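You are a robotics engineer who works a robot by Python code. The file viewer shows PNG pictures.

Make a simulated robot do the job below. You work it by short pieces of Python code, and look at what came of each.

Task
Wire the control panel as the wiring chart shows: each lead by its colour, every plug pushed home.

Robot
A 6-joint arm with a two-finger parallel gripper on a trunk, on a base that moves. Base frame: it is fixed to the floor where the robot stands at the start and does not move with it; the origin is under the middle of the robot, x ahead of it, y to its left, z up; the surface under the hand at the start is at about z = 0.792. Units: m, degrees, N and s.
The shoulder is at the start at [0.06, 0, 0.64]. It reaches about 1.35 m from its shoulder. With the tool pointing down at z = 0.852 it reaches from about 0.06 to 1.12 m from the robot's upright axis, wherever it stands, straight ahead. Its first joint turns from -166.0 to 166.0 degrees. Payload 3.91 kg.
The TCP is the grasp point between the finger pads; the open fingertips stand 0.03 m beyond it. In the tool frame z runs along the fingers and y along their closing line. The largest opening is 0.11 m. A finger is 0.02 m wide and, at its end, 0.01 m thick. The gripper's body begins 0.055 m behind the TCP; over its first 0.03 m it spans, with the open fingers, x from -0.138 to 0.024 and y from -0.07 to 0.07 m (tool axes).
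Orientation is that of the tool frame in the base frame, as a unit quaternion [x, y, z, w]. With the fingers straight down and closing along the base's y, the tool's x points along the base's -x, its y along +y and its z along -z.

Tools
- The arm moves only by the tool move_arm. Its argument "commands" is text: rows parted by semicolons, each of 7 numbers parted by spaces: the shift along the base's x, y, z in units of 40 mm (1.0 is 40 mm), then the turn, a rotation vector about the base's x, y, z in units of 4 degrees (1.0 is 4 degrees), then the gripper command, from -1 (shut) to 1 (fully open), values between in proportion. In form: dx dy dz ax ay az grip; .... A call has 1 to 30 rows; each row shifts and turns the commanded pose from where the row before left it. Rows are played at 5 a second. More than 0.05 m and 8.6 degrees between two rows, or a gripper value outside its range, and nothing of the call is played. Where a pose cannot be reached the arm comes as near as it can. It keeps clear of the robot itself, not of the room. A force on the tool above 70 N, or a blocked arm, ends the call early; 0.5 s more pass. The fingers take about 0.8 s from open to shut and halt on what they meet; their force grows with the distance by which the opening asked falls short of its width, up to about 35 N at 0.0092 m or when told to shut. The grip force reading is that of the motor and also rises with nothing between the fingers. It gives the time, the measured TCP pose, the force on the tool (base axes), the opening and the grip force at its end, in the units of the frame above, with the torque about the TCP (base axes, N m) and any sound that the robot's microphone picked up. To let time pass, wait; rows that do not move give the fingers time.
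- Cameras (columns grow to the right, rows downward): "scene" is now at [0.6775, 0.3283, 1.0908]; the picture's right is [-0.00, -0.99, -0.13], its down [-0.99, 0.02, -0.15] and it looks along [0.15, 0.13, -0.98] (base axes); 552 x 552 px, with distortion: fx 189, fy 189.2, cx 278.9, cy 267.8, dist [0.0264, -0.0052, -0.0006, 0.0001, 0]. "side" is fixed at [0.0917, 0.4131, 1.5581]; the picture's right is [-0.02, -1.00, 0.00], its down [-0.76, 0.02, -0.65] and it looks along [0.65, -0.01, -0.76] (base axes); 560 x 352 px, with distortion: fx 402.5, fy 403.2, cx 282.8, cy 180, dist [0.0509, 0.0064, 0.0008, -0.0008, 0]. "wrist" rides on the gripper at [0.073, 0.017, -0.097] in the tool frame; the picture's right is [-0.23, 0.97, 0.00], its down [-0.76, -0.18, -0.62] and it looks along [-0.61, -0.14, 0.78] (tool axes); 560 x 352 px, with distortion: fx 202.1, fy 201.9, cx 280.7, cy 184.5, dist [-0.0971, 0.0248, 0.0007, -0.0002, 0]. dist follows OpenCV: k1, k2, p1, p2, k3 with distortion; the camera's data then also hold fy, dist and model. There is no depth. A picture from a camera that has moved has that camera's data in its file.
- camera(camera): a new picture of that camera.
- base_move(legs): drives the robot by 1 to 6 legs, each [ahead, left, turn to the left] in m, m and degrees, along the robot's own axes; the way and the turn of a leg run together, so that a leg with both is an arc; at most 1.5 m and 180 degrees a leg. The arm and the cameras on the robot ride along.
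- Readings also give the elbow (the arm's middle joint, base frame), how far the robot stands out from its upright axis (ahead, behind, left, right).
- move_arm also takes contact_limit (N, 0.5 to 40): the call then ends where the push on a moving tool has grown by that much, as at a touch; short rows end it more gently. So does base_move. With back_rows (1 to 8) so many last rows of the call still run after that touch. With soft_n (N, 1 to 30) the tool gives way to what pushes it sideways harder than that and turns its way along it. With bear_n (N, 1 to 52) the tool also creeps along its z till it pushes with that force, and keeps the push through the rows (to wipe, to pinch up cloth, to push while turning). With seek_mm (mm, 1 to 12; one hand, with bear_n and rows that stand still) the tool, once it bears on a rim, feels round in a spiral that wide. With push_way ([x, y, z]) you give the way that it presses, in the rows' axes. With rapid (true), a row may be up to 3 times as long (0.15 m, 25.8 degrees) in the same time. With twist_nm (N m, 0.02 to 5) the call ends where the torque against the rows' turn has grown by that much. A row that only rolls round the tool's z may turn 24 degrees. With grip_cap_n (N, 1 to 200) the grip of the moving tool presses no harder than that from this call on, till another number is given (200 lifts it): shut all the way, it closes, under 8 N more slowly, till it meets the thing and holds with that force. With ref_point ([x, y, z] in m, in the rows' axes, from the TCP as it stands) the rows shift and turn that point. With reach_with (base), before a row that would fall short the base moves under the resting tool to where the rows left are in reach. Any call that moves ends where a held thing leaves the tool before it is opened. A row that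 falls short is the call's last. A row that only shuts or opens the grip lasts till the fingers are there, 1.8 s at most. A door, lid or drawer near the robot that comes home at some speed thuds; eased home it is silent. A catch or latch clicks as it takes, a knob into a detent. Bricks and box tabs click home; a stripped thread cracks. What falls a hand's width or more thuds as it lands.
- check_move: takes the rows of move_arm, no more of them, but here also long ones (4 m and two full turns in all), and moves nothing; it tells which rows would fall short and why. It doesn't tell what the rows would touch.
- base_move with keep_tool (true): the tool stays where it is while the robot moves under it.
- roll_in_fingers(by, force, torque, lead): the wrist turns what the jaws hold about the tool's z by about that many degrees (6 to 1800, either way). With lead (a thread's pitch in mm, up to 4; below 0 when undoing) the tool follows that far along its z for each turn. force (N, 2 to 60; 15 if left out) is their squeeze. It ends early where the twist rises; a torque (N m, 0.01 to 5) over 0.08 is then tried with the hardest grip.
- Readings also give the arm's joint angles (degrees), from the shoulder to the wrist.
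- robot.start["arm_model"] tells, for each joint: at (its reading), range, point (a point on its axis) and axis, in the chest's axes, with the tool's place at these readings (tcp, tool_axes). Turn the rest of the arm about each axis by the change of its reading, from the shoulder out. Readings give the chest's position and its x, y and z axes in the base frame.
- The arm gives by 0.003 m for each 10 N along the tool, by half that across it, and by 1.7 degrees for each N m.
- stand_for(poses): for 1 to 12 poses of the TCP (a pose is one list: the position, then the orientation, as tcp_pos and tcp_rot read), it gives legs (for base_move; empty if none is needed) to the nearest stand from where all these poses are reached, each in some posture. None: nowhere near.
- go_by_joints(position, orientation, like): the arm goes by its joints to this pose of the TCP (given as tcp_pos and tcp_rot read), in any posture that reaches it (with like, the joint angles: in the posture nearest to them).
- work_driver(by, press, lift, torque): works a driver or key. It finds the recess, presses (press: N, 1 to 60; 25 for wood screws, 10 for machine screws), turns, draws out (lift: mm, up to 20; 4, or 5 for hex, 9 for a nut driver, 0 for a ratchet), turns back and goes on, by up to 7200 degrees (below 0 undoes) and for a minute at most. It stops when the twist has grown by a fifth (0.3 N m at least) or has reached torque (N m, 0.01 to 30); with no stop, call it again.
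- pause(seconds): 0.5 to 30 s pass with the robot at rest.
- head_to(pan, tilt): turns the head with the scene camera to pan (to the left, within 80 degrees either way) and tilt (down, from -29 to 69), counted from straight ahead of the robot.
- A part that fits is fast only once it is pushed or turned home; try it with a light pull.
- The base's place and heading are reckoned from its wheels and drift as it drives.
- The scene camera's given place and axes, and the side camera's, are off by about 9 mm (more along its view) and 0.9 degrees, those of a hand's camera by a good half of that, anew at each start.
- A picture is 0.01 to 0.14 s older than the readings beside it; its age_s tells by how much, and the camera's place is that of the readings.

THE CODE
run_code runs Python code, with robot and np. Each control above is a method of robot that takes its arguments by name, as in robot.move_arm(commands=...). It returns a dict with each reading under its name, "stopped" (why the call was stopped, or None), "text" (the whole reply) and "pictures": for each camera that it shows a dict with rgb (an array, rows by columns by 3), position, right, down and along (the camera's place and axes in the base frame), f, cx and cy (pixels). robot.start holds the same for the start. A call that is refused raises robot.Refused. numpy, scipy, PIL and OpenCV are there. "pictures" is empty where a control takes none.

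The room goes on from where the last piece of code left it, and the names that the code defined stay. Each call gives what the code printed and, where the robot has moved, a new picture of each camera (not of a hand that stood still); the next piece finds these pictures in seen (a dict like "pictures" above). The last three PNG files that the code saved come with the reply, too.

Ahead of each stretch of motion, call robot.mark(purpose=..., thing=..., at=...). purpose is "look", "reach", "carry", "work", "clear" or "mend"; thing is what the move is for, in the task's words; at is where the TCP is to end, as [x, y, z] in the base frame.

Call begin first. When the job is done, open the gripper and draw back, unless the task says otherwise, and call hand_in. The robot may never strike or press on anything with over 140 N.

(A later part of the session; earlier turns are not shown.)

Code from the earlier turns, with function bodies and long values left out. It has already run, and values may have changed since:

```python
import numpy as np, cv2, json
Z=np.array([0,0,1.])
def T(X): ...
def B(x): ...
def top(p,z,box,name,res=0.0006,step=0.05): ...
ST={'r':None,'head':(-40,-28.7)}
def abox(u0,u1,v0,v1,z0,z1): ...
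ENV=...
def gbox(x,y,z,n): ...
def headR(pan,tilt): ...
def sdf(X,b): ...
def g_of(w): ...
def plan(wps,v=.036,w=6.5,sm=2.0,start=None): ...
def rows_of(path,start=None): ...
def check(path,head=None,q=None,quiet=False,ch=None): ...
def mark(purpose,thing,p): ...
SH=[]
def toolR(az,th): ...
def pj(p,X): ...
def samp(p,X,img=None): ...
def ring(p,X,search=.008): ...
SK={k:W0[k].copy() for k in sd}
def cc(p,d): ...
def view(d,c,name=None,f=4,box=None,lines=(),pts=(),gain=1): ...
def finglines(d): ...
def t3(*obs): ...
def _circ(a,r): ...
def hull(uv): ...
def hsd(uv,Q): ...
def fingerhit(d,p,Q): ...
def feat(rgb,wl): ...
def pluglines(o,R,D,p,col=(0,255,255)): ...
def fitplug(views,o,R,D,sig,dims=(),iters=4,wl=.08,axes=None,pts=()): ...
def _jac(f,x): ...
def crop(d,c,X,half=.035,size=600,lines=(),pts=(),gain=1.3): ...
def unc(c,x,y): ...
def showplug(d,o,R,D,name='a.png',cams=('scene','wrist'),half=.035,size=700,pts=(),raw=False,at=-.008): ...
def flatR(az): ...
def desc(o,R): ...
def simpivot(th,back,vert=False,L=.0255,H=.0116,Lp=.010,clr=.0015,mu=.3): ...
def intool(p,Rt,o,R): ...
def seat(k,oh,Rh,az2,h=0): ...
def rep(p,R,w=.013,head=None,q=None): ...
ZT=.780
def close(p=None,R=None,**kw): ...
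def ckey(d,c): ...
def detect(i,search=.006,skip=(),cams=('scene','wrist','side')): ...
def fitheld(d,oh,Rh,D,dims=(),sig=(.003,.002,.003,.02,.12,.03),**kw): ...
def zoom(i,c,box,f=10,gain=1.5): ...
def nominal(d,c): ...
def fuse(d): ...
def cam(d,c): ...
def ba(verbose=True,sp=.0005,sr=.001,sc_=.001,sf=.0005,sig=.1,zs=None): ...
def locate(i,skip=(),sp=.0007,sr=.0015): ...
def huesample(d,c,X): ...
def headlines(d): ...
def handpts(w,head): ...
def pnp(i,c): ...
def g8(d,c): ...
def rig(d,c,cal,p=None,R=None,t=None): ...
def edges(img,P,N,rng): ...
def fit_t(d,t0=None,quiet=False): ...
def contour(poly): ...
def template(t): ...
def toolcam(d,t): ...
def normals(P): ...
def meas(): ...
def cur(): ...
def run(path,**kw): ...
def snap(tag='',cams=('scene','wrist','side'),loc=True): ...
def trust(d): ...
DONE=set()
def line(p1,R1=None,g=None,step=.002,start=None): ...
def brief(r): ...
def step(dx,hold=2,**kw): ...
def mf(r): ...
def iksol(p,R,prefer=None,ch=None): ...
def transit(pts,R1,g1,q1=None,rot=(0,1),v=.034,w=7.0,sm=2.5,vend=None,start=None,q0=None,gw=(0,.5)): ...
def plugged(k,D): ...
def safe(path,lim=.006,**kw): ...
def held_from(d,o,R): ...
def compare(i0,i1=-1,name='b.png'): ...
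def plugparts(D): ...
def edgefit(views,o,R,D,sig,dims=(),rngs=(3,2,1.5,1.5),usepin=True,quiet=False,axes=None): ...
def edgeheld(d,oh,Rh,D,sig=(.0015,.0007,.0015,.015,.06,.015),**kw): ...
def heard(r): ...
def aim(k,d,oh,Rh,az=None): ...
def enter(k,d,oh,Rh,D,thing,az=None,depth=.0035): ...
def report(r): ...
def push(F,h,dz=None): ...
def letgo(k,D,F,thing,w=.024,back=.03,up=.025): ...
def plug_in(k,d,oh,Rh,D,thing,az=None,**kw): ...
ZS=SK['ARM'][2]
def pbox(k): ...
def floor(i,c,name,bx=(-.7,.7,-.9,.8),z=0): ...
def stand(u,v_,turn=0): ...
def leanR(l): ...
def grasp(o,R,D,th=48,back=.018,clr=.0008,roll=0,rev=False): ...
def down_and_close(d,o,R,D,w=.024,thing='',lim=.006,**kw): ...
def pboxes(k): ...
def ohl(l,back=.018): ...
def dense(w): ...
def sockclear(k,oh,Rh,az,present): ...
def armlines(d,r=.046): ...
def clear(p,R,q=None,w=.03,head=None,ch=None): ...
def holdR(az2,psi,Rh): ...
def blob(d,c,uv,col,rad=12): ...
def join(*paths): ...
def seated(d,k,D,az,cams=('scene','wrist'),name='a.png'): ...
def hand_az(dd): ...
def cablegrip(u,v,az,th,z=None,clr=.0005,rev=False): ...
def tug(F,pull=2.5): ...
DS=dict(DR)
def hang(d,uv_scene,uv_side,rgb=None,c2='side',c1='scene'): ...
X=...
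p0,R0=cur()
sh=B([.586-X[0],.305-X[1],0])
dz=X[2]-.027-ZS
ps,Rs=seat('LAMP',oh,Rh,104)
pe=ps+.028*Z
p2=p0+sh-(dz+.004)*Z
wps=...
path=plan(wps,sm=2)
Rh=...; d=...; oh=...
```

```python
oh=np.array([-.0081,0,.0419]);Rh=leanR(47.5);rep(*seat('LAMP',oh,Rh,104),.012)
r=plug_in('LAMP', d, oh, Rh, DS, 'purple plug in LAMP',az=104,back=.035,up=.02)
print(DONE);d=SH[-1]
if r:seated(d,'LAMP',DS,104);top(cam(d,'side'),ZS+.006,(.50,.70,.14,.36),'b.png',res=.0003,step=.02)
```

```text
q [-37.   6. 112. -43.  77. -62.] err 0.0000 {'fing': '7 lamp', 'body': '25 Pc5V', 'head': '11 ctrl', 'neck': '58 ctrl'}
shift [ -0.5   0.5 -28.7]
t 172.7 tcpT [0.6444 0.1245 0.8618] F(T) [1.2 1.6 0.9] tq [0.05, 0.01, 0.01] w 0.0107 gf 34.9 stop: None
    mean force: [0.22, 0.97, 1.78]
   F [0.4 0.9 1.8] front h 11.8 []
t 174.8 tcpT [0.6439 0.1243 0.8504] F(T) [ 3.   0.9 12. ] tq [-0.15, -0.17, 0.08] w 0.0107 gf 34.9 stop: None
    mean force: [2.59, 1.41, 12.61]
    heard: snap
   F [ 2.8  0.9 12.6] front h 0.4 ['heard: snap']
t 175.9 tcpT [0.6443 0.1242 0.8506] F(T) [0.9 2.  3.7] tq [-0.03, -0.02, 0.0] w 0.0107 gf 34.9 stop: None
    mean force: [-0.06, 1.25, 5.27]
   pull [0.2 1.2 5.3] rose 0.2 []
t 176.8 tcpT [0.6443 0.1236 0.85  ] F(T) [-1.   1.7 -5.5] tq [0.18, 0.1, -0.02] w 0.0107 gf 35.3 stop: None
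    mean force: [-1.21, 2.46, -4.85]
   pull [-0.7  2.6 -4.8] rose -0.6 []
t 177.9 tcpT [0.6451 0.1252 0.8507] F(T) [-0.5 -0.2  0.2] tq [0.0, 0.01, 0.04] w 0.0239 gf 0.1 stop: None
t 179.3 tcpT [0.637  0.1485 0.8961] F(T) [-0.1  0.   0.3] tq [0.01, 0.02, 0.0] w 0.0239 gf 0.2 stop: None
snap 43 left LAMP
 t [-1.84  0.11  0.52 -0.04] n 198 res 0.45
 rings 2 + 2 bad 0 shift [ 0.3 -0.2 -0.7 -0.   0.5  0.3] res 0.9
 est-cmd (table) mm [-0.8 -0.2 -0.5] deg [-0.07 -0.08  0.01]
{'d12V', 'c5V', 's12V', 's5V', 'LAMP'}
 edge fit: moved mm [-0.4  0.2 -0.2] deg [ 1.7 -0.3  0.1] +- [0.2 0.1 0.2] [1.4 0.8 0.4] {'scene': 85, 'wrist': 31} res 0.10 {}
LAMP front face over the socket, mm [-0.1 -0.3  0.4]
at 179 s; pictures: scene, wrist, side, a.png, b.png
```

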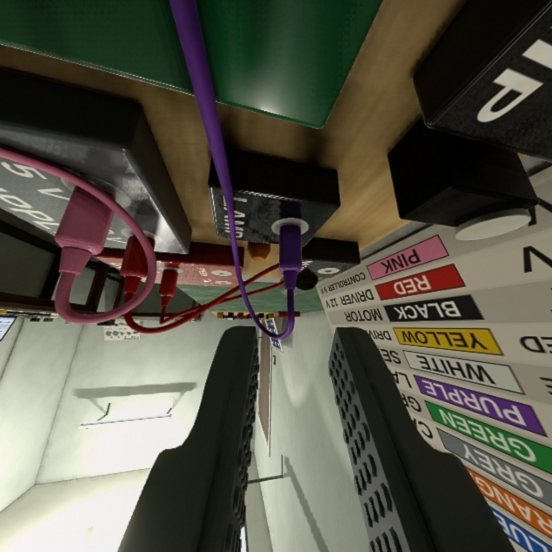

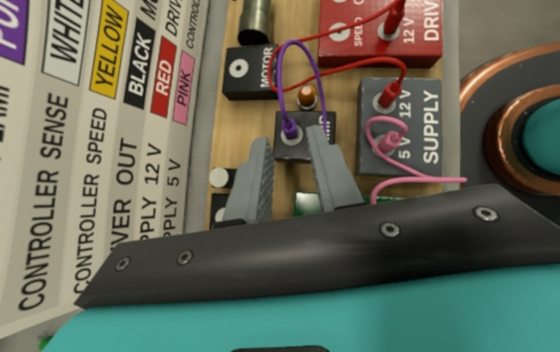

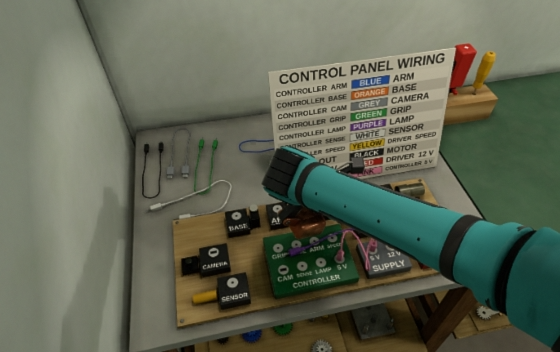

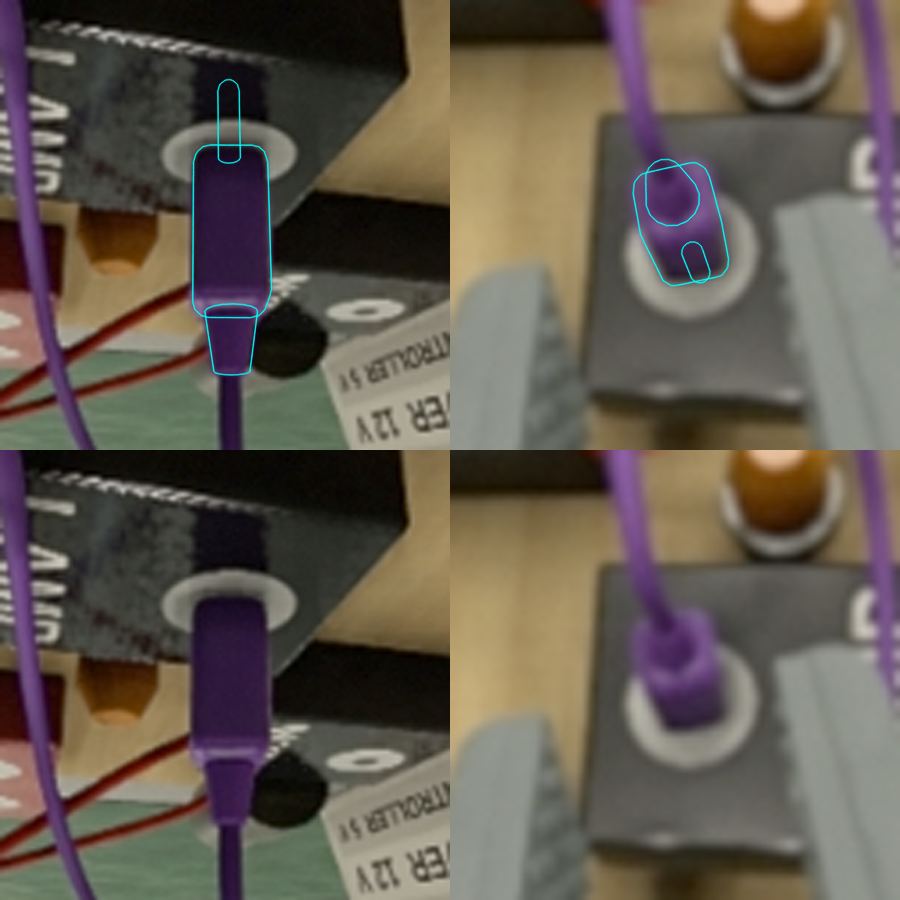

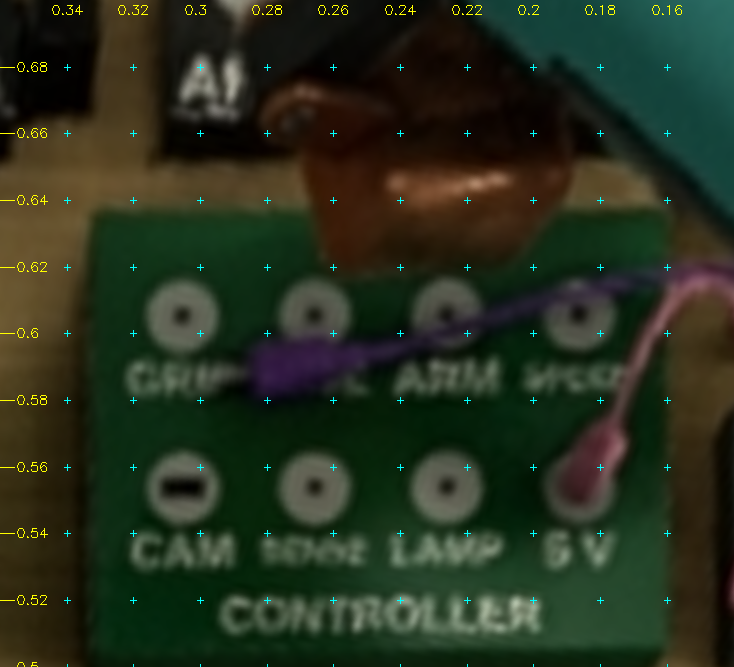

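```python
o=B([.588,.285,ZS+.0057]);R=flatR(99)
o,R,_=edgefit([(d,'side')],o,R,DS,[.002,.002,.0002,.005,.01,.05]);desc(o,R)
def options(o,R,D,k,cands,azs):
    for rev,th in cands:
        pg,Rg=grasp(o,R,D,th=th,back=.022 if rev else .018,rev=rev);so=iksol(pg,Rg)
        print('rev',rev,'th',th,len(so),end='')
        if not so:print();continue
        q=rep(pg,Rg,.024,q=so[0]);oh_,Rh_=intool(pg,Rg,o,R)
        for az in azs:
            ps,Rs=seat(k,oh_,Rh_,az);s2=iksol(ps,Rs,q)
            print('     az',az,end='')
            if s2:rep(ps,Rs,.012,q=s2[0])
            else:print(' no ik')
options(o,R,DS,'cLAMP',[(False,30),(False,35),(False,40),(True,20),(True,25)],(135,155,175))
```

```text
edge fit: moved mm [-0.9 -0.2  0. ] deg [0.  0.  0.1] +- [1.4 0.7 0.2] [0.3 0.6 2.2] {'side': 26} res 0.06 {}
 plug front [0.5883 0.2841 0.8194] az 99.1 pitch -0.0 roll 0.0
rev False th 30 2 q [-29.   2. 115.  34.  63. -98.] err 0.0000 {'fing': '1 ctrl', 'body': '30 Pc5V', 'wcam': '34 Ps5V'}
     az 135 q [-58.   1. 126. -64.  74. -56.] err 0.0000 {'fing': '1 ctrl', 'body': '31 ctrl', 'flange': '59 ctrl', 'head': '-4 ctrl', 'neck': '47 table'}
     az 155 q [-57.  -6. 133. -75.  58. -62.] err 0.0000 {'fing': '1 ctrl', 'body': '31 ctrl', 'head': '8 table'}
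     az 175 q [-52. -12. 139. -86.  38. -68.] err 0.0000 {'fing': '1 ctrl', 'body': '44 ctrl', 'head': '13 table'}
rev False th 35 2 q [ -27.    2.  116.   40.   64. -102.] err 0.0000 {'fing': '1 ctrl', 'body': '23 Pc5V', 'wcam': '23 Ps5V'}
     az 135 q [-57.  -0. 125. -60.  71. -60.] err 0.0000 {'fing': '1 ctrl', 'body': '39 ctrl', 'head': '-2 ctrl'}
     az 155 q [-56.  -7. 132. -68.  56. -68.] err 0.0000 {'fing': '1 ctrl', 'body': '39 ctrl', 'head': '13 board'}
     az 175 q [-51. -12. 137. -76.  36. -78.] err 0.0000 {'fing': '1 ctrl', 'body': '49 ctrl', 'head': '22 table'}
rev False th 40 2 q [ -25.    3.  117.   45.   65. -107.] err 0.0000 {'fing': '1 ctrl', 'body': '17 Pc5V', 'flange': '55 Pc5V', 'wcam': '14 Ps5V'}
     az 135 q [-56.  -1. 124. -55.  69. -64.] err 0.0000 {'fing': '3 ctrl', 'body': '46 ctrl', 'head': '-0 ctrl'}
     az 155 q [-54.  -7. 130. -62.  54. -74.] err 0.0000 {'fing': '3 ctrl', 'body': '46 ctrl', 'head': '21 board'}
     az 175 q [-50. -12. 135. -65.  36. -88.] err 0.0000 {'fing': '3 ctrl', 'body': '54 ctrl', 'head': '31 table'}
rev True th 20 2 q [-32.   2. 113.  22.  62.  91.] err 0.0000 {'fing': '1 ctrl', 'body': '41 Pc5V', 'head': '10 Pc5V'}
     az 135 q [-60.   3. 128. -72.  80. 130.] err 0.0000 {'fing': '3 ctrl', 'body': '19 ctrl', 'flange': '45 ctrl', 'wcam': '2 table'}
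     az 155 q [-59.  -4. 136. -85.  64. 127.] err 0.0000 {'fing': '3 ctrl', 'body': '20 ctrl', 'wcam': '32 table'}
     az 175 q [ -54.  -11.  142. -103.   45.  129.] err 0.0000 {'fing': '3 ctrl', 'body': '38 ctrl', 'wcam': '51 table'}
rev True th 25 2 q [-30.   2. 114.  28.  62.  87.] err 0.0000 {'fing': '1 ctrl', 'body': '35 Pc5V', 'head': '9 Pc5V'}
     az 135 q [-59.   2. 127. -68.  77. 127.] err 0.0000 {'fing': '4 ctrl', 'body': '27 ctrl', 'flange': '54 ctrl', 'wcam': '16 table'}
     az 155 q [-58.  -5. 134. -80.  61. 122.] err 0.0000 {'fing': '4 ctrl', 'body': '27 ctrl', 'wcam': '40 table'}
     az 175 q [-53. -12. 140. -95.  41. 121.] err 0.0000 {'fing': '4 ctrl', 'body': '42 ctrl', 'wcam': '58 table'}
at 179 s; pictures: none, as the robot has not moved
```

```python
GK=dict(th=38,back=.018);trust(d)
pg,Rg=grasp(o,R,DS,**GK);ph=pg-.02*Rg[:,2]+.03*Z
path=transit([B([.615,.21,.915]),ph],Rg,g_of(.024),rot=(0,1))
if safe(path):
    mark('reach','second purple plug',pg);r=run(path+[path[-1]]);d=snap('above purple2')
    o,R,_=edgefit([(d,'scene'),(d,'wrist')],o,R,DS,[.002,.002,.0004,.03,.03,.06],rngs=(5,3,2,1.5));desc(o,R);showplug(d,o,R,DS,size=450,raw=True)
```

```text
15 rows; ikerr 0.0000 q end [ -25.    1.  114.   41.   69. -102.] max dq [1. 1. 2. 7. 3. 4.] | J5 [69. 83.]
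  clear: {'fing': '29 PLAMP@0', 'head': '40 Pc5V@0'}
t 182.6 tcpT [0.595 0.243 0.891] F(T) [ 0.3 -0.2  0.7] tq [0.04, 0.04, 0.02] w 0.0239 gf 0.1 stop: None
snap 44 above purple2
 t [-1.46 -0.13  2.56 -0.29] n 189 res 0.42
 rings 8 + 6 bad 0 shift [ 0.5  0.9 -0.3  0.1  0.5  0.1] res 0.4
 est-cmd (table) mm [ 1.  -0.1 -0.3] deg [-0.    0.25 -0.24]
 edge fit: moved mm [ 1.7 -0.3  0.5] deg [ 0.2  1.5 -0.5] +- [0.1 0.1 0.3] [1.6 1.3 0.4] {'scene': 114, 'wrist': 54} res 0.34 {}
 plug front [0.5884 0.2859 0.8199] az 98.6 pitch -1.5 roll 0.2
at 183 s; pictures: scene, wrist, side, a.png
```

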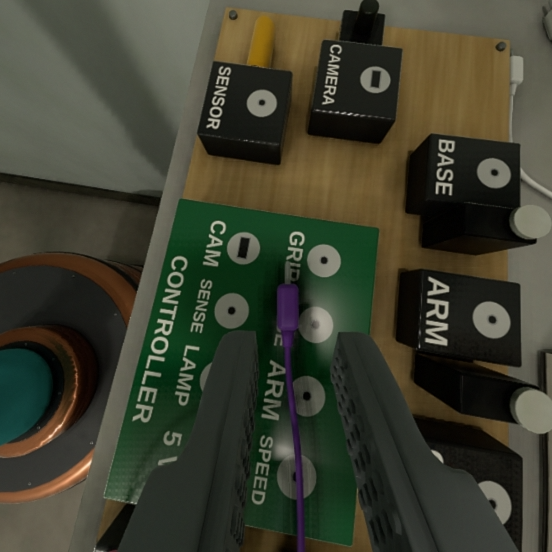

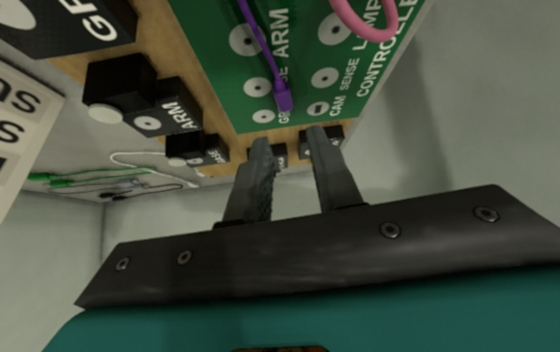

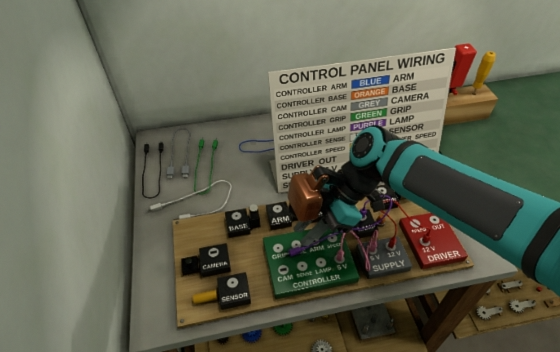

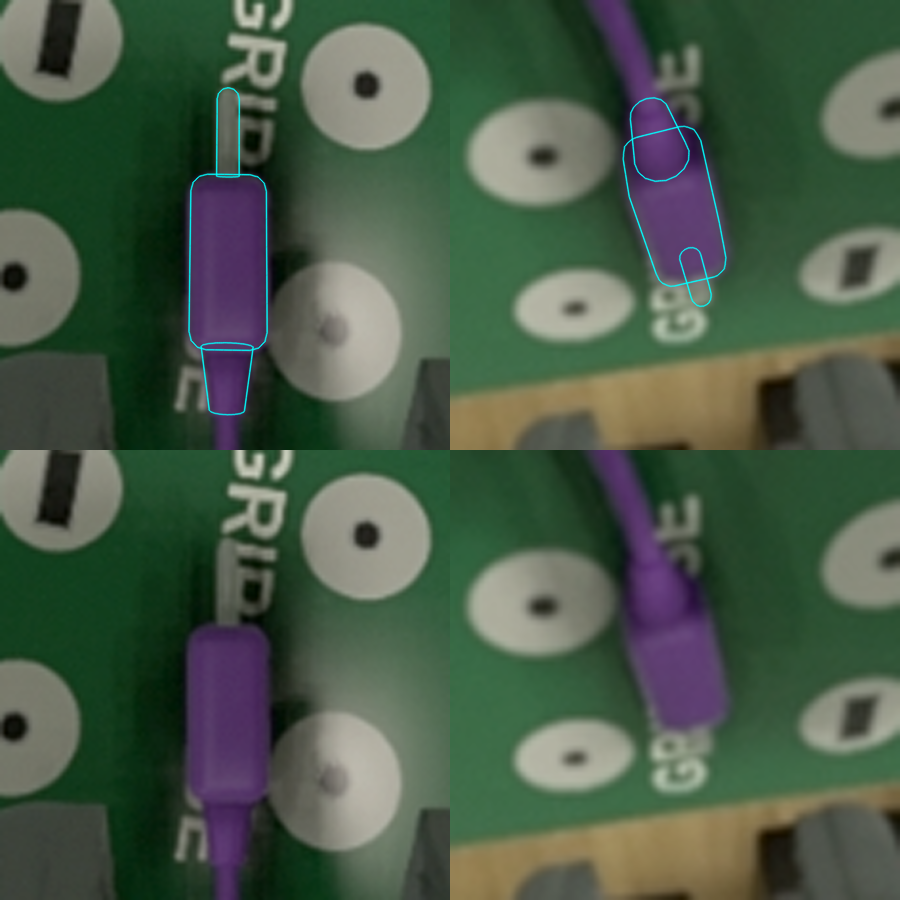

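```python
def azof(R): a=T(R[:,0]);return float(np.degrees(np.arctan2(a[1],a[0])))
def take(d,o,R,D,z,thing,w=.024,**GK):
    o=o.copy();o[2]=z+D['H']/2;R=flatR(azof(R))
    x=down_and_close(d,o,R,D,w=w,thing=thing,**GK)
    if x is None:return None
    d=snap(thing+' closed');oh,Rh=held_from(d,o,R);edgeheld(d,oh,Rh,D,sig=(.002,.0005,.0004,.01,.015,.01));showplug(d,d['p']+d['R']@oh,d['R']@Rh,D,size=450,raw=True);return d,oh,Rh
d,oh,Rh=take(d,o,R,DS,ZS,'second purple plug',**GK)
```

```text
5 rows; ikerr 0.0000 q end [ -26.    2.  117.   43.   64. -104.] max dq [1. 1. 1. 1. 2. 1.] | J5 [64. 68.]
  clear: {'fing': '1 ctrl@4', 'body': '20 Pc5V@4', 'wcam': '17 Ps5V@4'}
t 184.7 tcpT [0.5918 0.2583 0.8445] F(T) [-1.1  0.1 -0.5] tq [0.04, 0.0, 0.01] w 0.0107 gf 34.8 stop: None
    mean force: [-0.06, -0.3, -0.21]
snap 45 second purple plug closed
 t [-1.54 -0.01  2.55  0.12] n 193 res 0.28
 rings 4 + 4 bad 0 shift [ 0.8  0.6 -0.   0.  -0.2 -0.2] res 0.3
 est-cmd (table) mm [0.3 0.7 0.3] deg [-0.04 -0.12  0.32]
 held [-6.5  0.  37. ] lean 37.9
 edge fit: moved mm [ 0.1 -0.1  0.5] deg [0.7 0.8 0.1] +- [0.  0.1 0.2] [0.5 0.6 0.2] {'scene': 173, 'wrist': 18} res 0.19 {}
 in hand [-7.  -0.1 36.7] lean 38.8 side 0.1 roll -0.7 tip [-17.9  -0.1  45.4]
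at 185 s; pictures: scene, wrist, side, a.png
```

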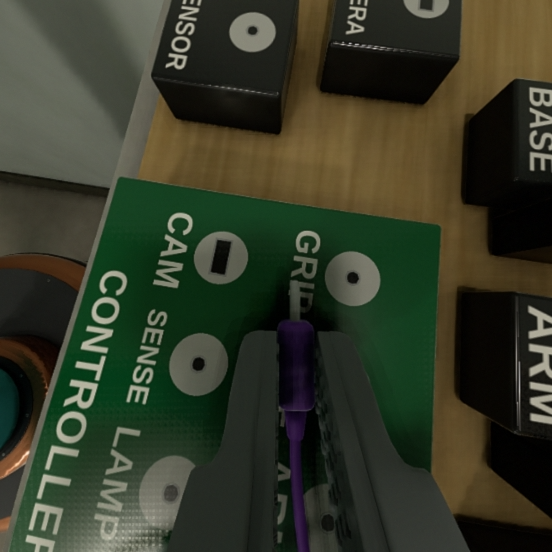

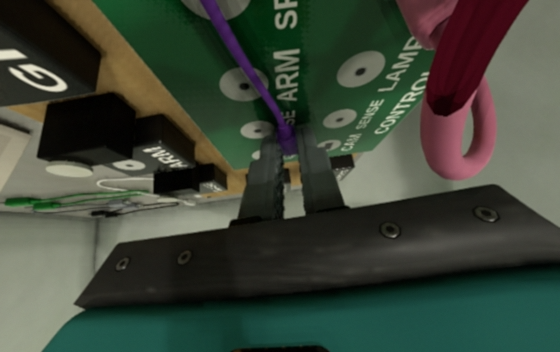

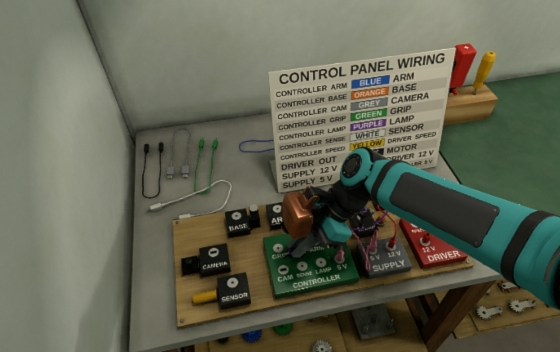

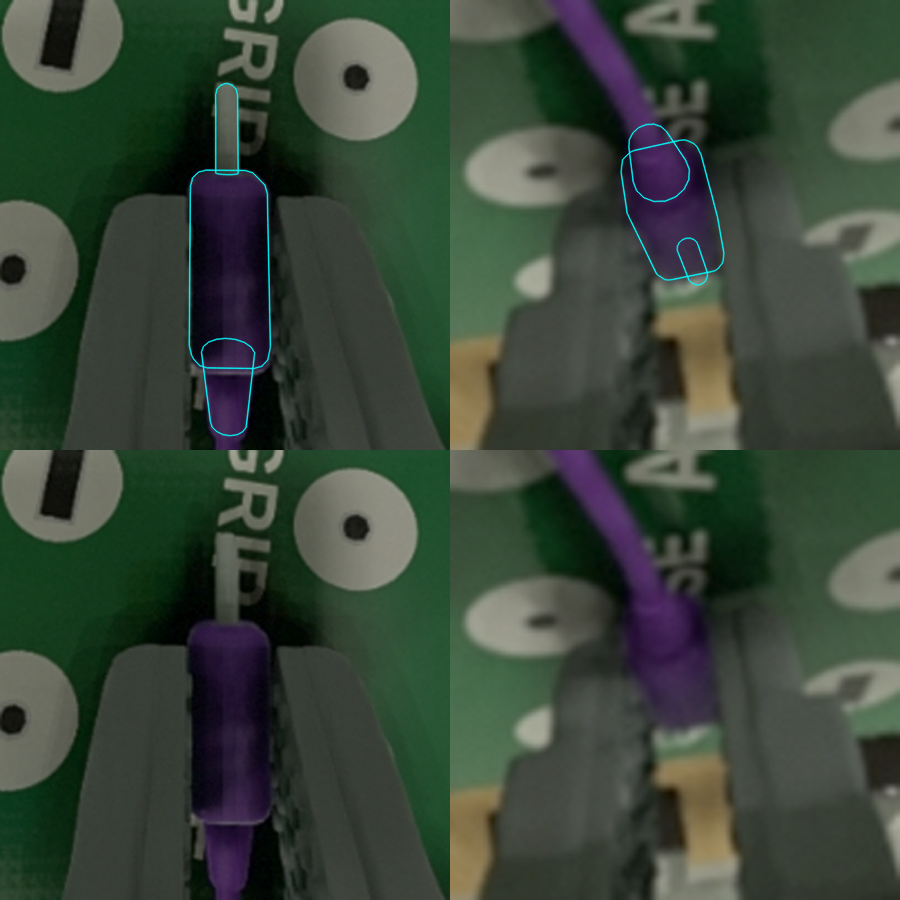

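```python
def over(k,d,oh,Rh,D,az2,via,thing,rot=(.18,.85),lim=.006,v=None,q1=None,lift=.04):
    trust(d);p0,R0=cur();ps,Rs=seat(k,oh,Rh,az2);pe=ps+(D['Lp']+.014)*Z;print('to',T(pe))
    pts=[p0+lift*Z]+[B(x) for x in via]+[pe+.015*Z,pe]
    path=transit(pts,Rs,-1,rot=rot,v=v or [.018]+[.032]*len(via)+[.028,.014],q1=q1)
    if not safe(path,lim):return None
    mark('carry',thing,pe);r=run(path+[path[-1]]);return inspect_(k,oh,Rh,D)
def inspect_(k,oh,Rh,D):
    d=snap('above '+k);o2,R2=edgeheld(d,oh,Rh,D);showplug(d,d['p']+d['R']@o2,d['R']@R2,D,size=450,raw=True,at=0)
    print('tip-socket',T(d['p']+d['R']@(o2+R2[:,0]*D['Lp'])-SK[k])*1000,'prior tip',np.round((oh+Rh[:,0]*D['Lp'])*1000,1));return d,o2,R2
x=over('cLAMP',d,oh,Rh,DS,163,[(.54,.235,.965),(.48,.205,.95)],'second purple plug')
if x:d,o2,R2=x
```

```text
to [0.533  0.2319 0.8696]
26 rows; ikerr 0.0000 q end [-54. -11. 131. -64.  49. -80.] max dq [2. 2. 3. 7. 4. 2.] | J5 [49. 75.]
  clear: {'fing': '3 ctrl@0', 'body': '22 Pc5V@0', 'wcam': '19 Ps5V@0', 'head': '45 ctrl@25'}
t 190.2 tcpT [0.5321 0.2312 0.8681] F(T) [ 0.   0.2 -1.1] tq [0.03, -0.02, -0.03] w 0.0107 gf 35.5 stop: None
snap 46 above cLAMP
 t [-1.17 -1.45  0.99  0.04] n 198 res 0.16
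 rings 3 + 8 bad 0 shift [ 0.3  0.   0.1  0.2 -1.1 -0.1] res 0.3
 est-cmd (table) mm [ 0.1 -0.6 -0.4] deg [0.12 0.3  0.14]
 edge fit: moved mm [0.1 0.1 0.1] deg [ 0.5  1.3 -0.1] +- [0.1 0.1 0.2] [0.7 0.8 0.2] {'scene': 133, 'wrist': 18} res 0.12 {}
 in hand [-6.7  0.1 37. ] lean 39.2 side -0.1 roll -0.5 tip [-17.5   0.   45.8]
tip-socket [ 0.1263 -0.551  13.3854] prior tip [-17.6   0.   45.6]
at 190 s; pictures: scene, wrist, side, a.png
```

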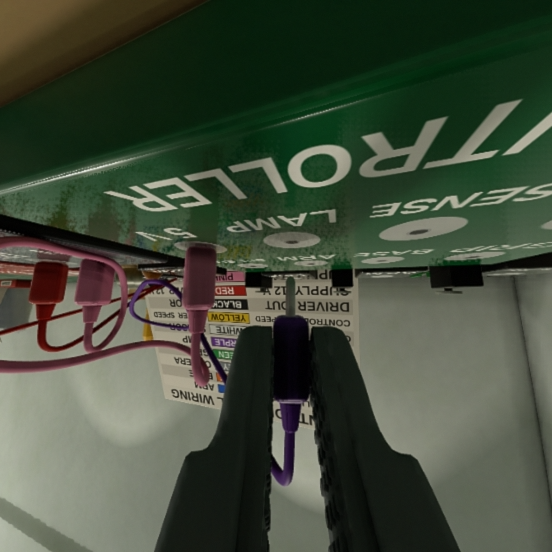

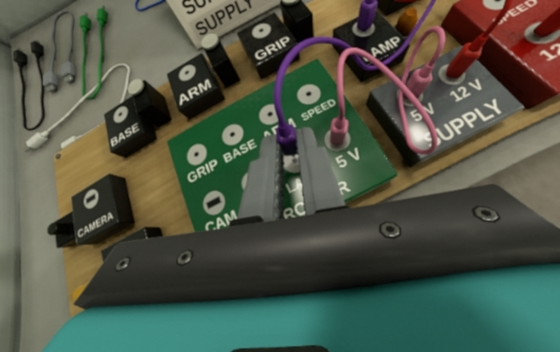

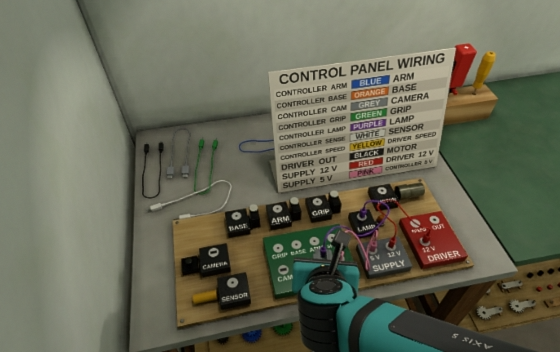

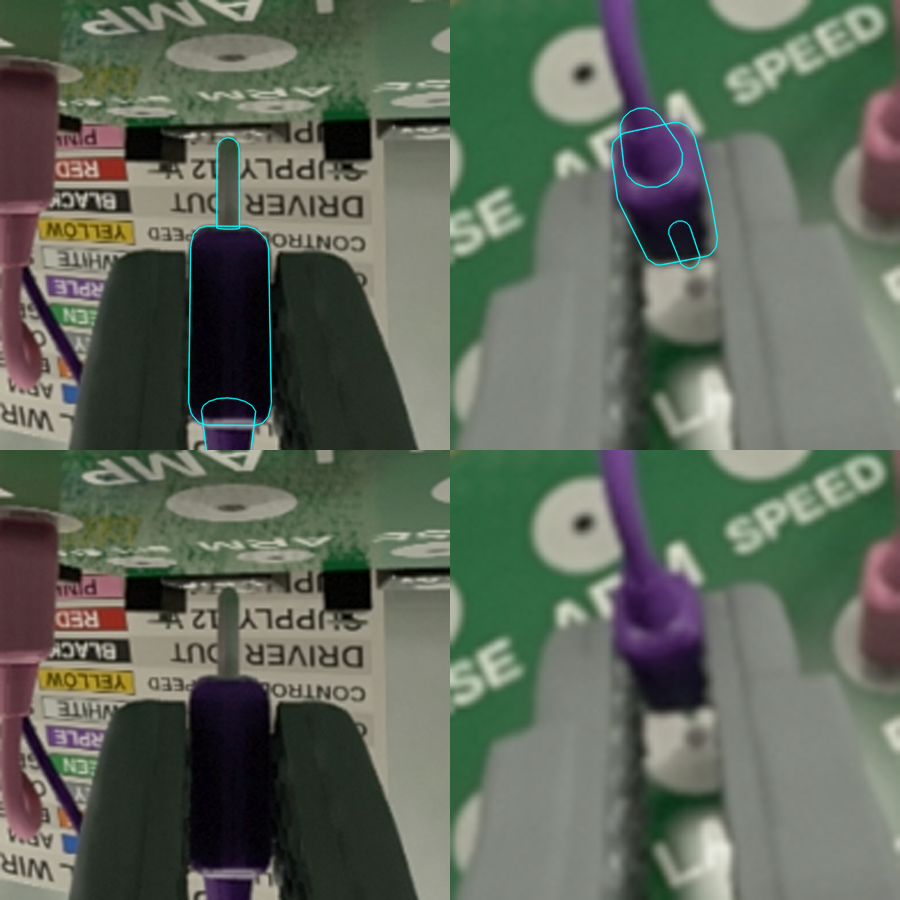

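```python
oh=np.array([-.0066,0,.037]);Rh=leanR(38.5);rep(*seat('cLAMP',oh,Rh,163),.02)
r=plug_in('cLAMP', d, oh, Rh, DS, 'purple plug in CONTROLLER LAMP',az=163,w=.02,back=.03,up=.025)
print(DONE);d=SH[-1]
if r:seated(d,'cLAMP',DS,163)
```

```text
q [-53.  -9. 133. -66.  47. -77.] err 0.0000 {'fing': '2 ctrl', 'body': '45 ctrl', 'head': '24 table'}
shift [  0.2   0.5 -27.3]
t 191.9 tcpT [0.5331 0.2317 0.8535] F(T) [4.1 1.1 2.4] tq [0.06, -0.19, 0.04] w 0.0107 gf 34.4 stop: None
    mean force: [3.19, 1.58, 2.64]
   F [3.4 0.9 2.6] front h 11.9 []
t 194.0 tcpT [0.5332 0.2323 0.8419] F(T) [ 2.5  0.8 13.2] tq [-0.03, -0.36, 0.04] w 0.0107 gf 35.2 stop: None
    mean force: [2.28, 1.31, 12.71]
    heard: snap
   F [ 2.5  0.8 12.7] front h 0.4 ['heard: snap']
t 195.1 tcpT [0.5335 0.2323 0.8421] F(T) [1.9 0.7 1.4] tq [0.02, -0.1, 0.03] w 0.0107 gf 35.3 stop: None
    mean force: [1.68, 0.88, 1.51]
   pull [1.8 0.5 1.5] rose 0.2 []
t 196.0 tcpT [0.5337 0.2323 0.8423] F(T) [ 0.9  0.3 -2.1] tq [0.01, -0.01, -0.01] w 0.0107 gf 35.2 stop: None
    mean force: [0.61, 0.79, -1.85]
   pull [ 0.8  0.7 -1.8] rose 0.2 []
t 196.7 tcpT [0.5354 0.2319 0.8419] F(T) [ 0.2 -0.4 -0.3] tq [0.0, -0.01, -0.02] w 0.0196 gf 0.0 stop: None
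t 198.1 tcpT [0.5104 0.2389 0.8858] F(T) [0.6 0.7 0.4] tq [0.04, -0.02, 0.0] w 0.0196 gf 0.1 stop: None
snap 47 left cLAMP
 t [-1.1  -1.44  0.98 -0.13] n 198 res 0.26
 rings 4 + 10 bad 0 shift [ 0.1  0.2 -0.6  0.8 -0.5 -0.2] res 0.3
 est-cmd (table) mm [-0.6 -0.  -0.4] deg [-0.03 -0.2   0.21]
{'cLAMP', 'd12V', 'c5V', 's12V', 's5V', 'LAMP'}
 edge fit: moved mm [-0.2 -0.  -0.6] deg [ 2.7 -0.7 -0.2] +- [0.1 0.1 0.2] [1.3 0.9 0.3] {'scene': 98, 'wrist': 34} res 0.10 {}
cLAMP front face over the socket, mm [ 0.6 -0.2  0.2]
at 198 s; pictures: scene, wrist, side, a.png
```

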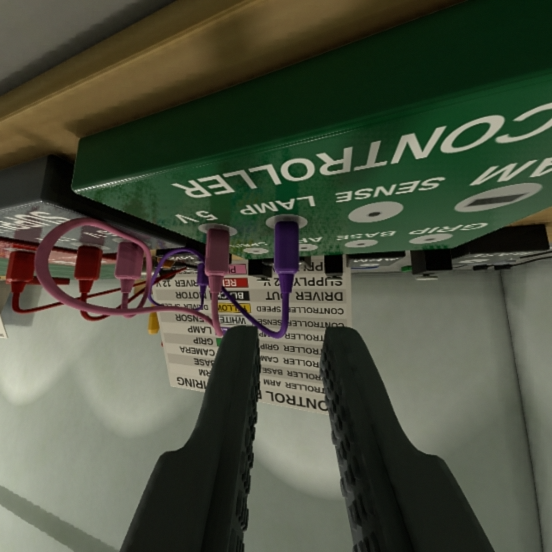

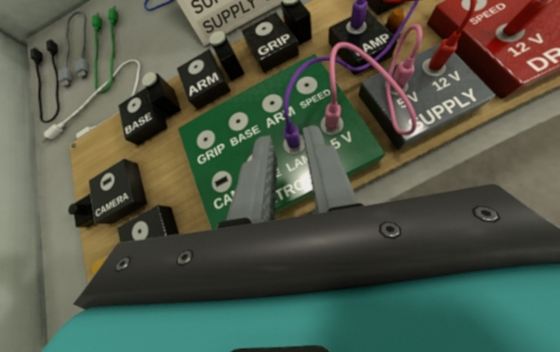

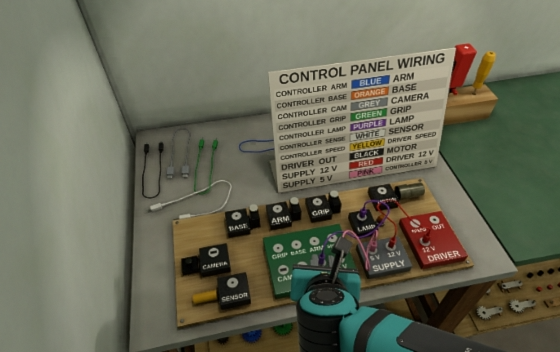

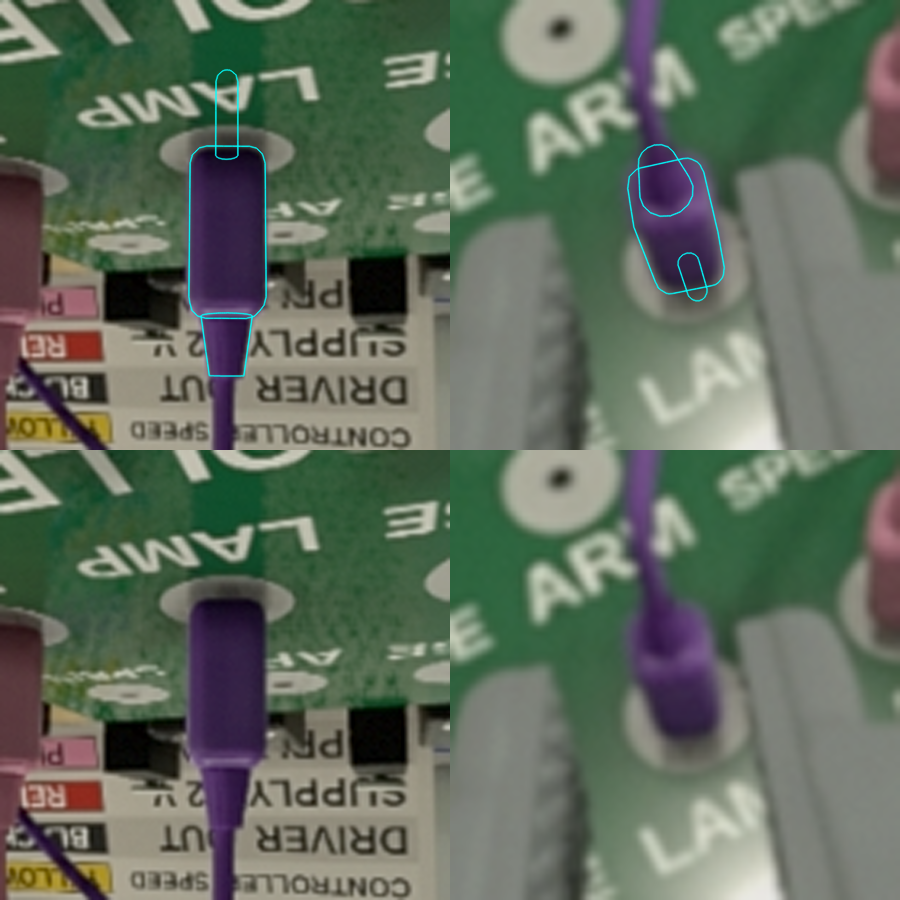

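```python
def heldfor(rev,th,D=DS,back=None):
    o=np.zeros(3);R=flatR(0);pg,Rg=grasp(o,R,D,th=th,back=back or (.022 if rev else .018),rev=rev);return intool(pg,Rg,o,R)
def pb(k): c=T(SK[k]);return abox(c[0]-.007,c[0]+.007,c[1]-.007,c[1]+.007,ZS,ZS+.038)
_H=handpts(.02,ST['head'])
def azscan(k,extra,grips=((False,48),(False,38),(True,25),(True,38)),step=10):
    E=dict(ENV);E.update({'P'+x:pb(x) for x in list(extra)+list(DONE) if x!=k});E.pop('P'+k,None)
    for rev,th in grips:
        oh,Rh=heldfor(rev,th);out=[]
        for az in range(-180,180,step):
            ps,Rs=seat(k,oh,Rh,az);best=(1,'')
            for nm,(P,r_) in _H.items():
                X=T(ps+P@Rs.T)
                for n,b in E.items():
                    if np.linalg.norm(b[0]-T(ps))>np.linalg.norm(b[2])+.3:continue
                    dd=sdf(X,b).min()-r_
                    if nm=='fing' and n[0]!='P' and n[:2]!='sv' and n!='bulb':continue
                    if dd<best[0]:best=(dd,nm+'/'+n)
            if best[0]>.004:out.append('%d:%.0f'%(az,best[0]*1000))
        print(' ',k,'+',','.join(extra),'rev' if rev else 'nor',th,' '.join(out))
azscan('GRIP',[]);azscan('GRIP',['MOTOR','dOUT','dSPEED','cSPEED']);azscan('GRIP',['MOTOR','dOUT','dSPEED','cSPEED','cGRIP'])
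azscan('MOTOR',[]);azscan('MOTOR',['dOUT']);azscan('MOTOR',['dOUT','dSPEED','cSPEED'])
azscan('dSPEED',[]);azscan('dSPEED',['MOTOR','dOUT']);azscan('dOUT',['MOTOR','dSPEED'])
azscan('cSPEED',[]);azscan('cSPEED',['GRIP','cGRIP'])
```

```text
GRIP +  nor 48 -90:4 120:4
  GRIP +  nor 38 
  GRIP +  rev 25 
  GRIP +  rev 38 80:7 150:4 160:7
  GRIP + MOTOR,dOUT,dSPEED,cSPEED nor 48 120:4
  GRIP + MOTOR,dOUT,dSPEED,cSPEED nor 38 
  GRIP + MOTOR,dOUT,dSPEED,cSPEED rev 25 
  GRIP + MOTOR,dOUT,dSPEED,cSPEED rev 38 80:7 150:4 160:7
  GRIP + MOTOR,dOUT,dSPEED,cSPEED,cGRIP nor 48 
  GRIP + MOTOR,dOUT,dSPEED,cSPEED,cGRIP nor 38 
  GRIP + MOTOR,dOUT,dSPEED,cSPEED,cGRIP rev 25 
  GRIP + MOTOR,dOUT,dSPEED,cSPEED,cGRIP rev 38 80:7 150:4 160:7
  MOTOR +  nor 48 -140:9 -130:9
  MOTOR +  nor 38 
  MOTOR +  rev 25 -110:6 -100:14 -90:14 -80:7 80:4
  MOTOR +  rev 38 -140:17 -130:17 -120:22 -110:32 -100:35 -90:28 -80:15 80:15 90:10 100:10 110:10 120:10 130:10 140:10
  MOTOR + dOUT nor 48 
  MOTOR + dOUT nor 38 
  MOTOR + dOUT rev 25 -100:14 -90:14 -80:7 80:4
  MOTOR + dOUT rev 38 -140:6 -120:21 -110:23 -100:25 -90:28 -80:15 80:15 90:10 100:10 110:10 120:10 130:10 140:10
  MOTOR + dOUT,dSPEED,cSPEED nor 48 
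  MOTOR + dOUT,dSPEED,cSPEED nor 38 
  MOTOR + dOUT,dSPEED,cSPEED rev 25 -100:14 -90:14 -80:7 80:4
  MOTOR + dOUT,dSPEED,cSPEED rev 38 -140:6 -120:10 -110:19 -100:25 -90:28 -80:15 80:15 90:10 100:10 110:10 120:10 140:10
  dSPEED +  nor 48 -120:5 -110:11 -100:12 -90:15 -80:20 -70:17 20:7 30:9 40:8
  dSPEED +  nor 38 -110:10 -100:12 -90:15 -80:14 -70:11
  dSPEED +  rev 25 -120:5 -110:9 -100:13 -90:14 -80:14 -70:14 -60:14 -50:14
  dSPEED +  rev 38 -120:5 -110:10 -100:12 -90:17 -80:20 -70:20 -60:20 -50:22 -40:23 -30:5 40:14 50:16 80:11 90:10 100:10 110:10 120:6
  dSPEED + MOTOR,dOUT nor 48 
  dSPEED + MOTOR,dOUT nor 38 
  dSPEED + MOTOR,dOUT rev 25 
  dSPEED + MOTOR,dOUT rev 38 -30:4 40:14 50:11 80:11 90:10 100:10 110:10 120:6
  dOUT + MOTOR,dSPEED nor 48 -180:11 -170:10 -160:10 -150:14 -140:19 -130:23 -120:26 -110:29 -100:33 -90:34 -80:33 -70:29 -60:26 -50:23 -40:14 -30:5 160:9 170:8
  dOUT + MOTOR,dSPEED nor 38 -150:8 -140:11 -130:16 -120:23 -110:23 -100:23 -90:23 -80:23 -70:23 -60:23 -50:16 -40:10
  dOUT + MOTOR,dSPEED rev 25 -180:12 -170:18 -160:18 -150:15 -140:14 -130:14 -120:11 -110:10 -100:10 -90:10 -80:10 -70:10 -60:10 -50:10
  dOUT + MOTOR,dSPEED rev 38 -180:12 -170:18 -160:18 -150:18 -140:20 -130:23 -120:26 -110:29 -100:33 -90:34 -80:33 -70:29 -60:26 -50:23 -40:20 -30:5 150:4 170:5
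  cSPEED +  nor 48 -180:5 80:4 90:9 100:9 110:7 120:9 130:6
  cSPEED +  nor 38 
  cSPEED +  rev 25 
  cSPEED +  rev 38 -130:6 -120:8 -110:10 -100:10 -90:10 -80:10 -70:10 -60:10 -50:10 -40:10 30:5 40:12 50:17 80:10 90:18 100:11 110:5 130:6
  cSPEED + GRIP,cGRIP nor 48 -180:5 120:9 130:6
  cSPEED + GRIP,cGRIP nor 38 
  cSPEED + GRIP,cGRIP rev 25 
  cSPEED + GRIP,cGRIP rev 38 -130:6 -120:8 -110:10 -100:10 -90:10 -80:10 -70:10 -60:10 -50:10 -40:10 30:5 40:10 50:14 80:10 90:17 100:11 110:5 130:6
at 198 s; pictures: none, as the robot has not moved
```

```python
def azdetail(k,extra,rev,th,back,azs,w=.013):
    E=dict(ENV);E.update({'P'+x:pb(x) for x in list(extra)+list(DONE) if x!=k});E.pop('P'+k,None);oh,Rh=heldfor(rev,th,back=back);HH=handpts(w,ST['head'])
    for az in azs:
        ps,Rs=seat(k,oh,Rh,az);out={}
        for nm,(P,r_) in HH.items():
            X=T(ps+P@Rs.T);dd,n=min((sdf(X,b).min()-r_,n) for n,b in E.items() if not(nm=='fing' and n in('ctrl','gripb','armb','baseb','motor','driver','cam','sensor')))
            if dd<.02:out[nm]='%.0f %s'%(dd*1000,n)
        print('  ',k,'rev' if rev else 'nor',th,az,out)
azdetail('GRIP',[],False,52,.021,(-110,-100,-90,-80,70,80,90,100,110,120,130,140,150,160,170,180))
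azdetail('GRIP',[],True,38,.022,(-100,-90,70,80,90,130,140,150,160,170))
o=B([.993,.402,ZT+.0057]);R=flatR(-10)
for rev,th in ((False,48),(False,52),(False,55),(True,35),(True,38),(True,41)):
    pg,Rg=grasp(o,R,DS,th=th,back=.021,rev=rev);so=iksol(pg,Rg);print(rev,th,len(so),end='')
    if so:rep(pg,Rg,.024,q=so[0])
    else:print()
top(cam(d,'wrist'),ZT+.004,(.74,1.06,.34,.62),'a.png',res=.0004,step=.02)
top(cam(d,'side'),ZT+.004,(.74,1.06,.34,.62),'b.png',res=.0004,step=.02)
```

```text
GRIP nor 52 -110 {'fing': '4 sv1', 'head': '-1 PLAMP'}
   GRIP nor 52 -100 {'fing': '6 sv1', 'head': '0 PLAMP'}
   GRIP nor 52 -90 {'fing': '8 sv1', 'head': '17 PLAMP'}
   GRIP nor 52 -80 {'fing': '6 sv1'}
   GRIP nor 52 70 {'fing': '10 sv2', 'body': '14 chart', 'head': '7 sv3'}
   GRIP nor 52 80 {'fing': '13 sv2', 'head': '8 sv3'}
   GRIP nor 52 90 {'fing': '15 sv2', 'head': '11 sv3'}
   GRIP nor 52 100 {'fing': '14 sv2', 'head': '9 sv3'}
   GRIP nor 52 110 {'fing': '10 sv2', 'head': '7 sv3'}
   GRIP nor 52 120 {'fing': '9 sv2', 'head': '9 sv3'}
   GRIP nor 52 130 {'fing': '9 sv2'}
   GRIP nor 52 140 {'fing': '9 sv2'}
   GRIP nor 52 150 {'fing': '10 sv2', 'head': '4 PcLAMP'}
   GRIP nor 52 160 {'fing': '12 sv2', 'head': '3 PcLAMP'}
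   GRIP nor 52 170 {'fing': '14 sv1', 'head': '2 Pc5V'}
   GRIP nor 52 180 {'fing': '11 sv1', 'head': '3 PcLAMP'}
   GRIP rev 38 -100 {'fing': '2 sv1', 'body': '12 PLAMP', 'wcam': '14 bulb'}
   GRIP rev 38 -90 {'fing': '2 sv1', 'body': '10 PLAMP', 'wcam': '17 motor'}
   GRIP rev 38 70 {'fing': '6 sv2', 'body': '4 chart'}
   GRIP rev 38 80 {'fing': '7 sv2', 'body': '16 chart', 'wcam': '17 sv3'}
   GRIP rev 38 90 {'fing': '8 sv2', 'wcam': '-5 sv3'}
   GRIP rev 38 130 {'fing': '5 sv2', 'wcam': '17 ctrl'}
   GRIP rev 38 140 {'fing': '5 sv2', 'wcam': '17 ctrl'}
   GRIP rev 38 150 {'fing': '7 sv2', 'wcam': '17 ctrl'}
   GRIP rev 38 160 {'fing': '10 sv2', 'wcam': '12 PcLAMP'}
   GRIP rev 38 170 {'fing': '14 sv2', 'wcam': '-14 PcLAMP'}
False 48 2 q [-42.  32.  82. -51.  39.  74.] err 0.0000 {'fing': '1 table', 'body': '47 table', 'wcam': '22 table'}
False 52 2 q [-43.  31.  84. -59.  37.  82.] err 0.0000 {'fing': '1 table', 'body': '42 table', 'wcam': '12 table'}
False 55 2 q [-43.  31.  85. -66.  37.  88.] err 0.0000 {'fing': '1 table', 'body': '38 table', 'flange': '58 table', 'wcam': '4 table'}
True 35 2 q [ -40.   34.   74.  -29.   47. -125.] err 0.0000 {'fing': '1 table', 'head': '18 table'}
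True 38 2 q [ -41.   33.   76.  -34.   45. -122.] err 0.0000 {'fing': '1 table', 'body': '59 table', 'head': '13 table'}
True 41 2 q [ -41.   33.   78.  -38.   43. -117.] err 0.0000 {'fing': '1 table', 'body': '56 table', 'head': '7 table', 'neck': '56 table'}
at 198 s; pictures: a.png, b.png
```

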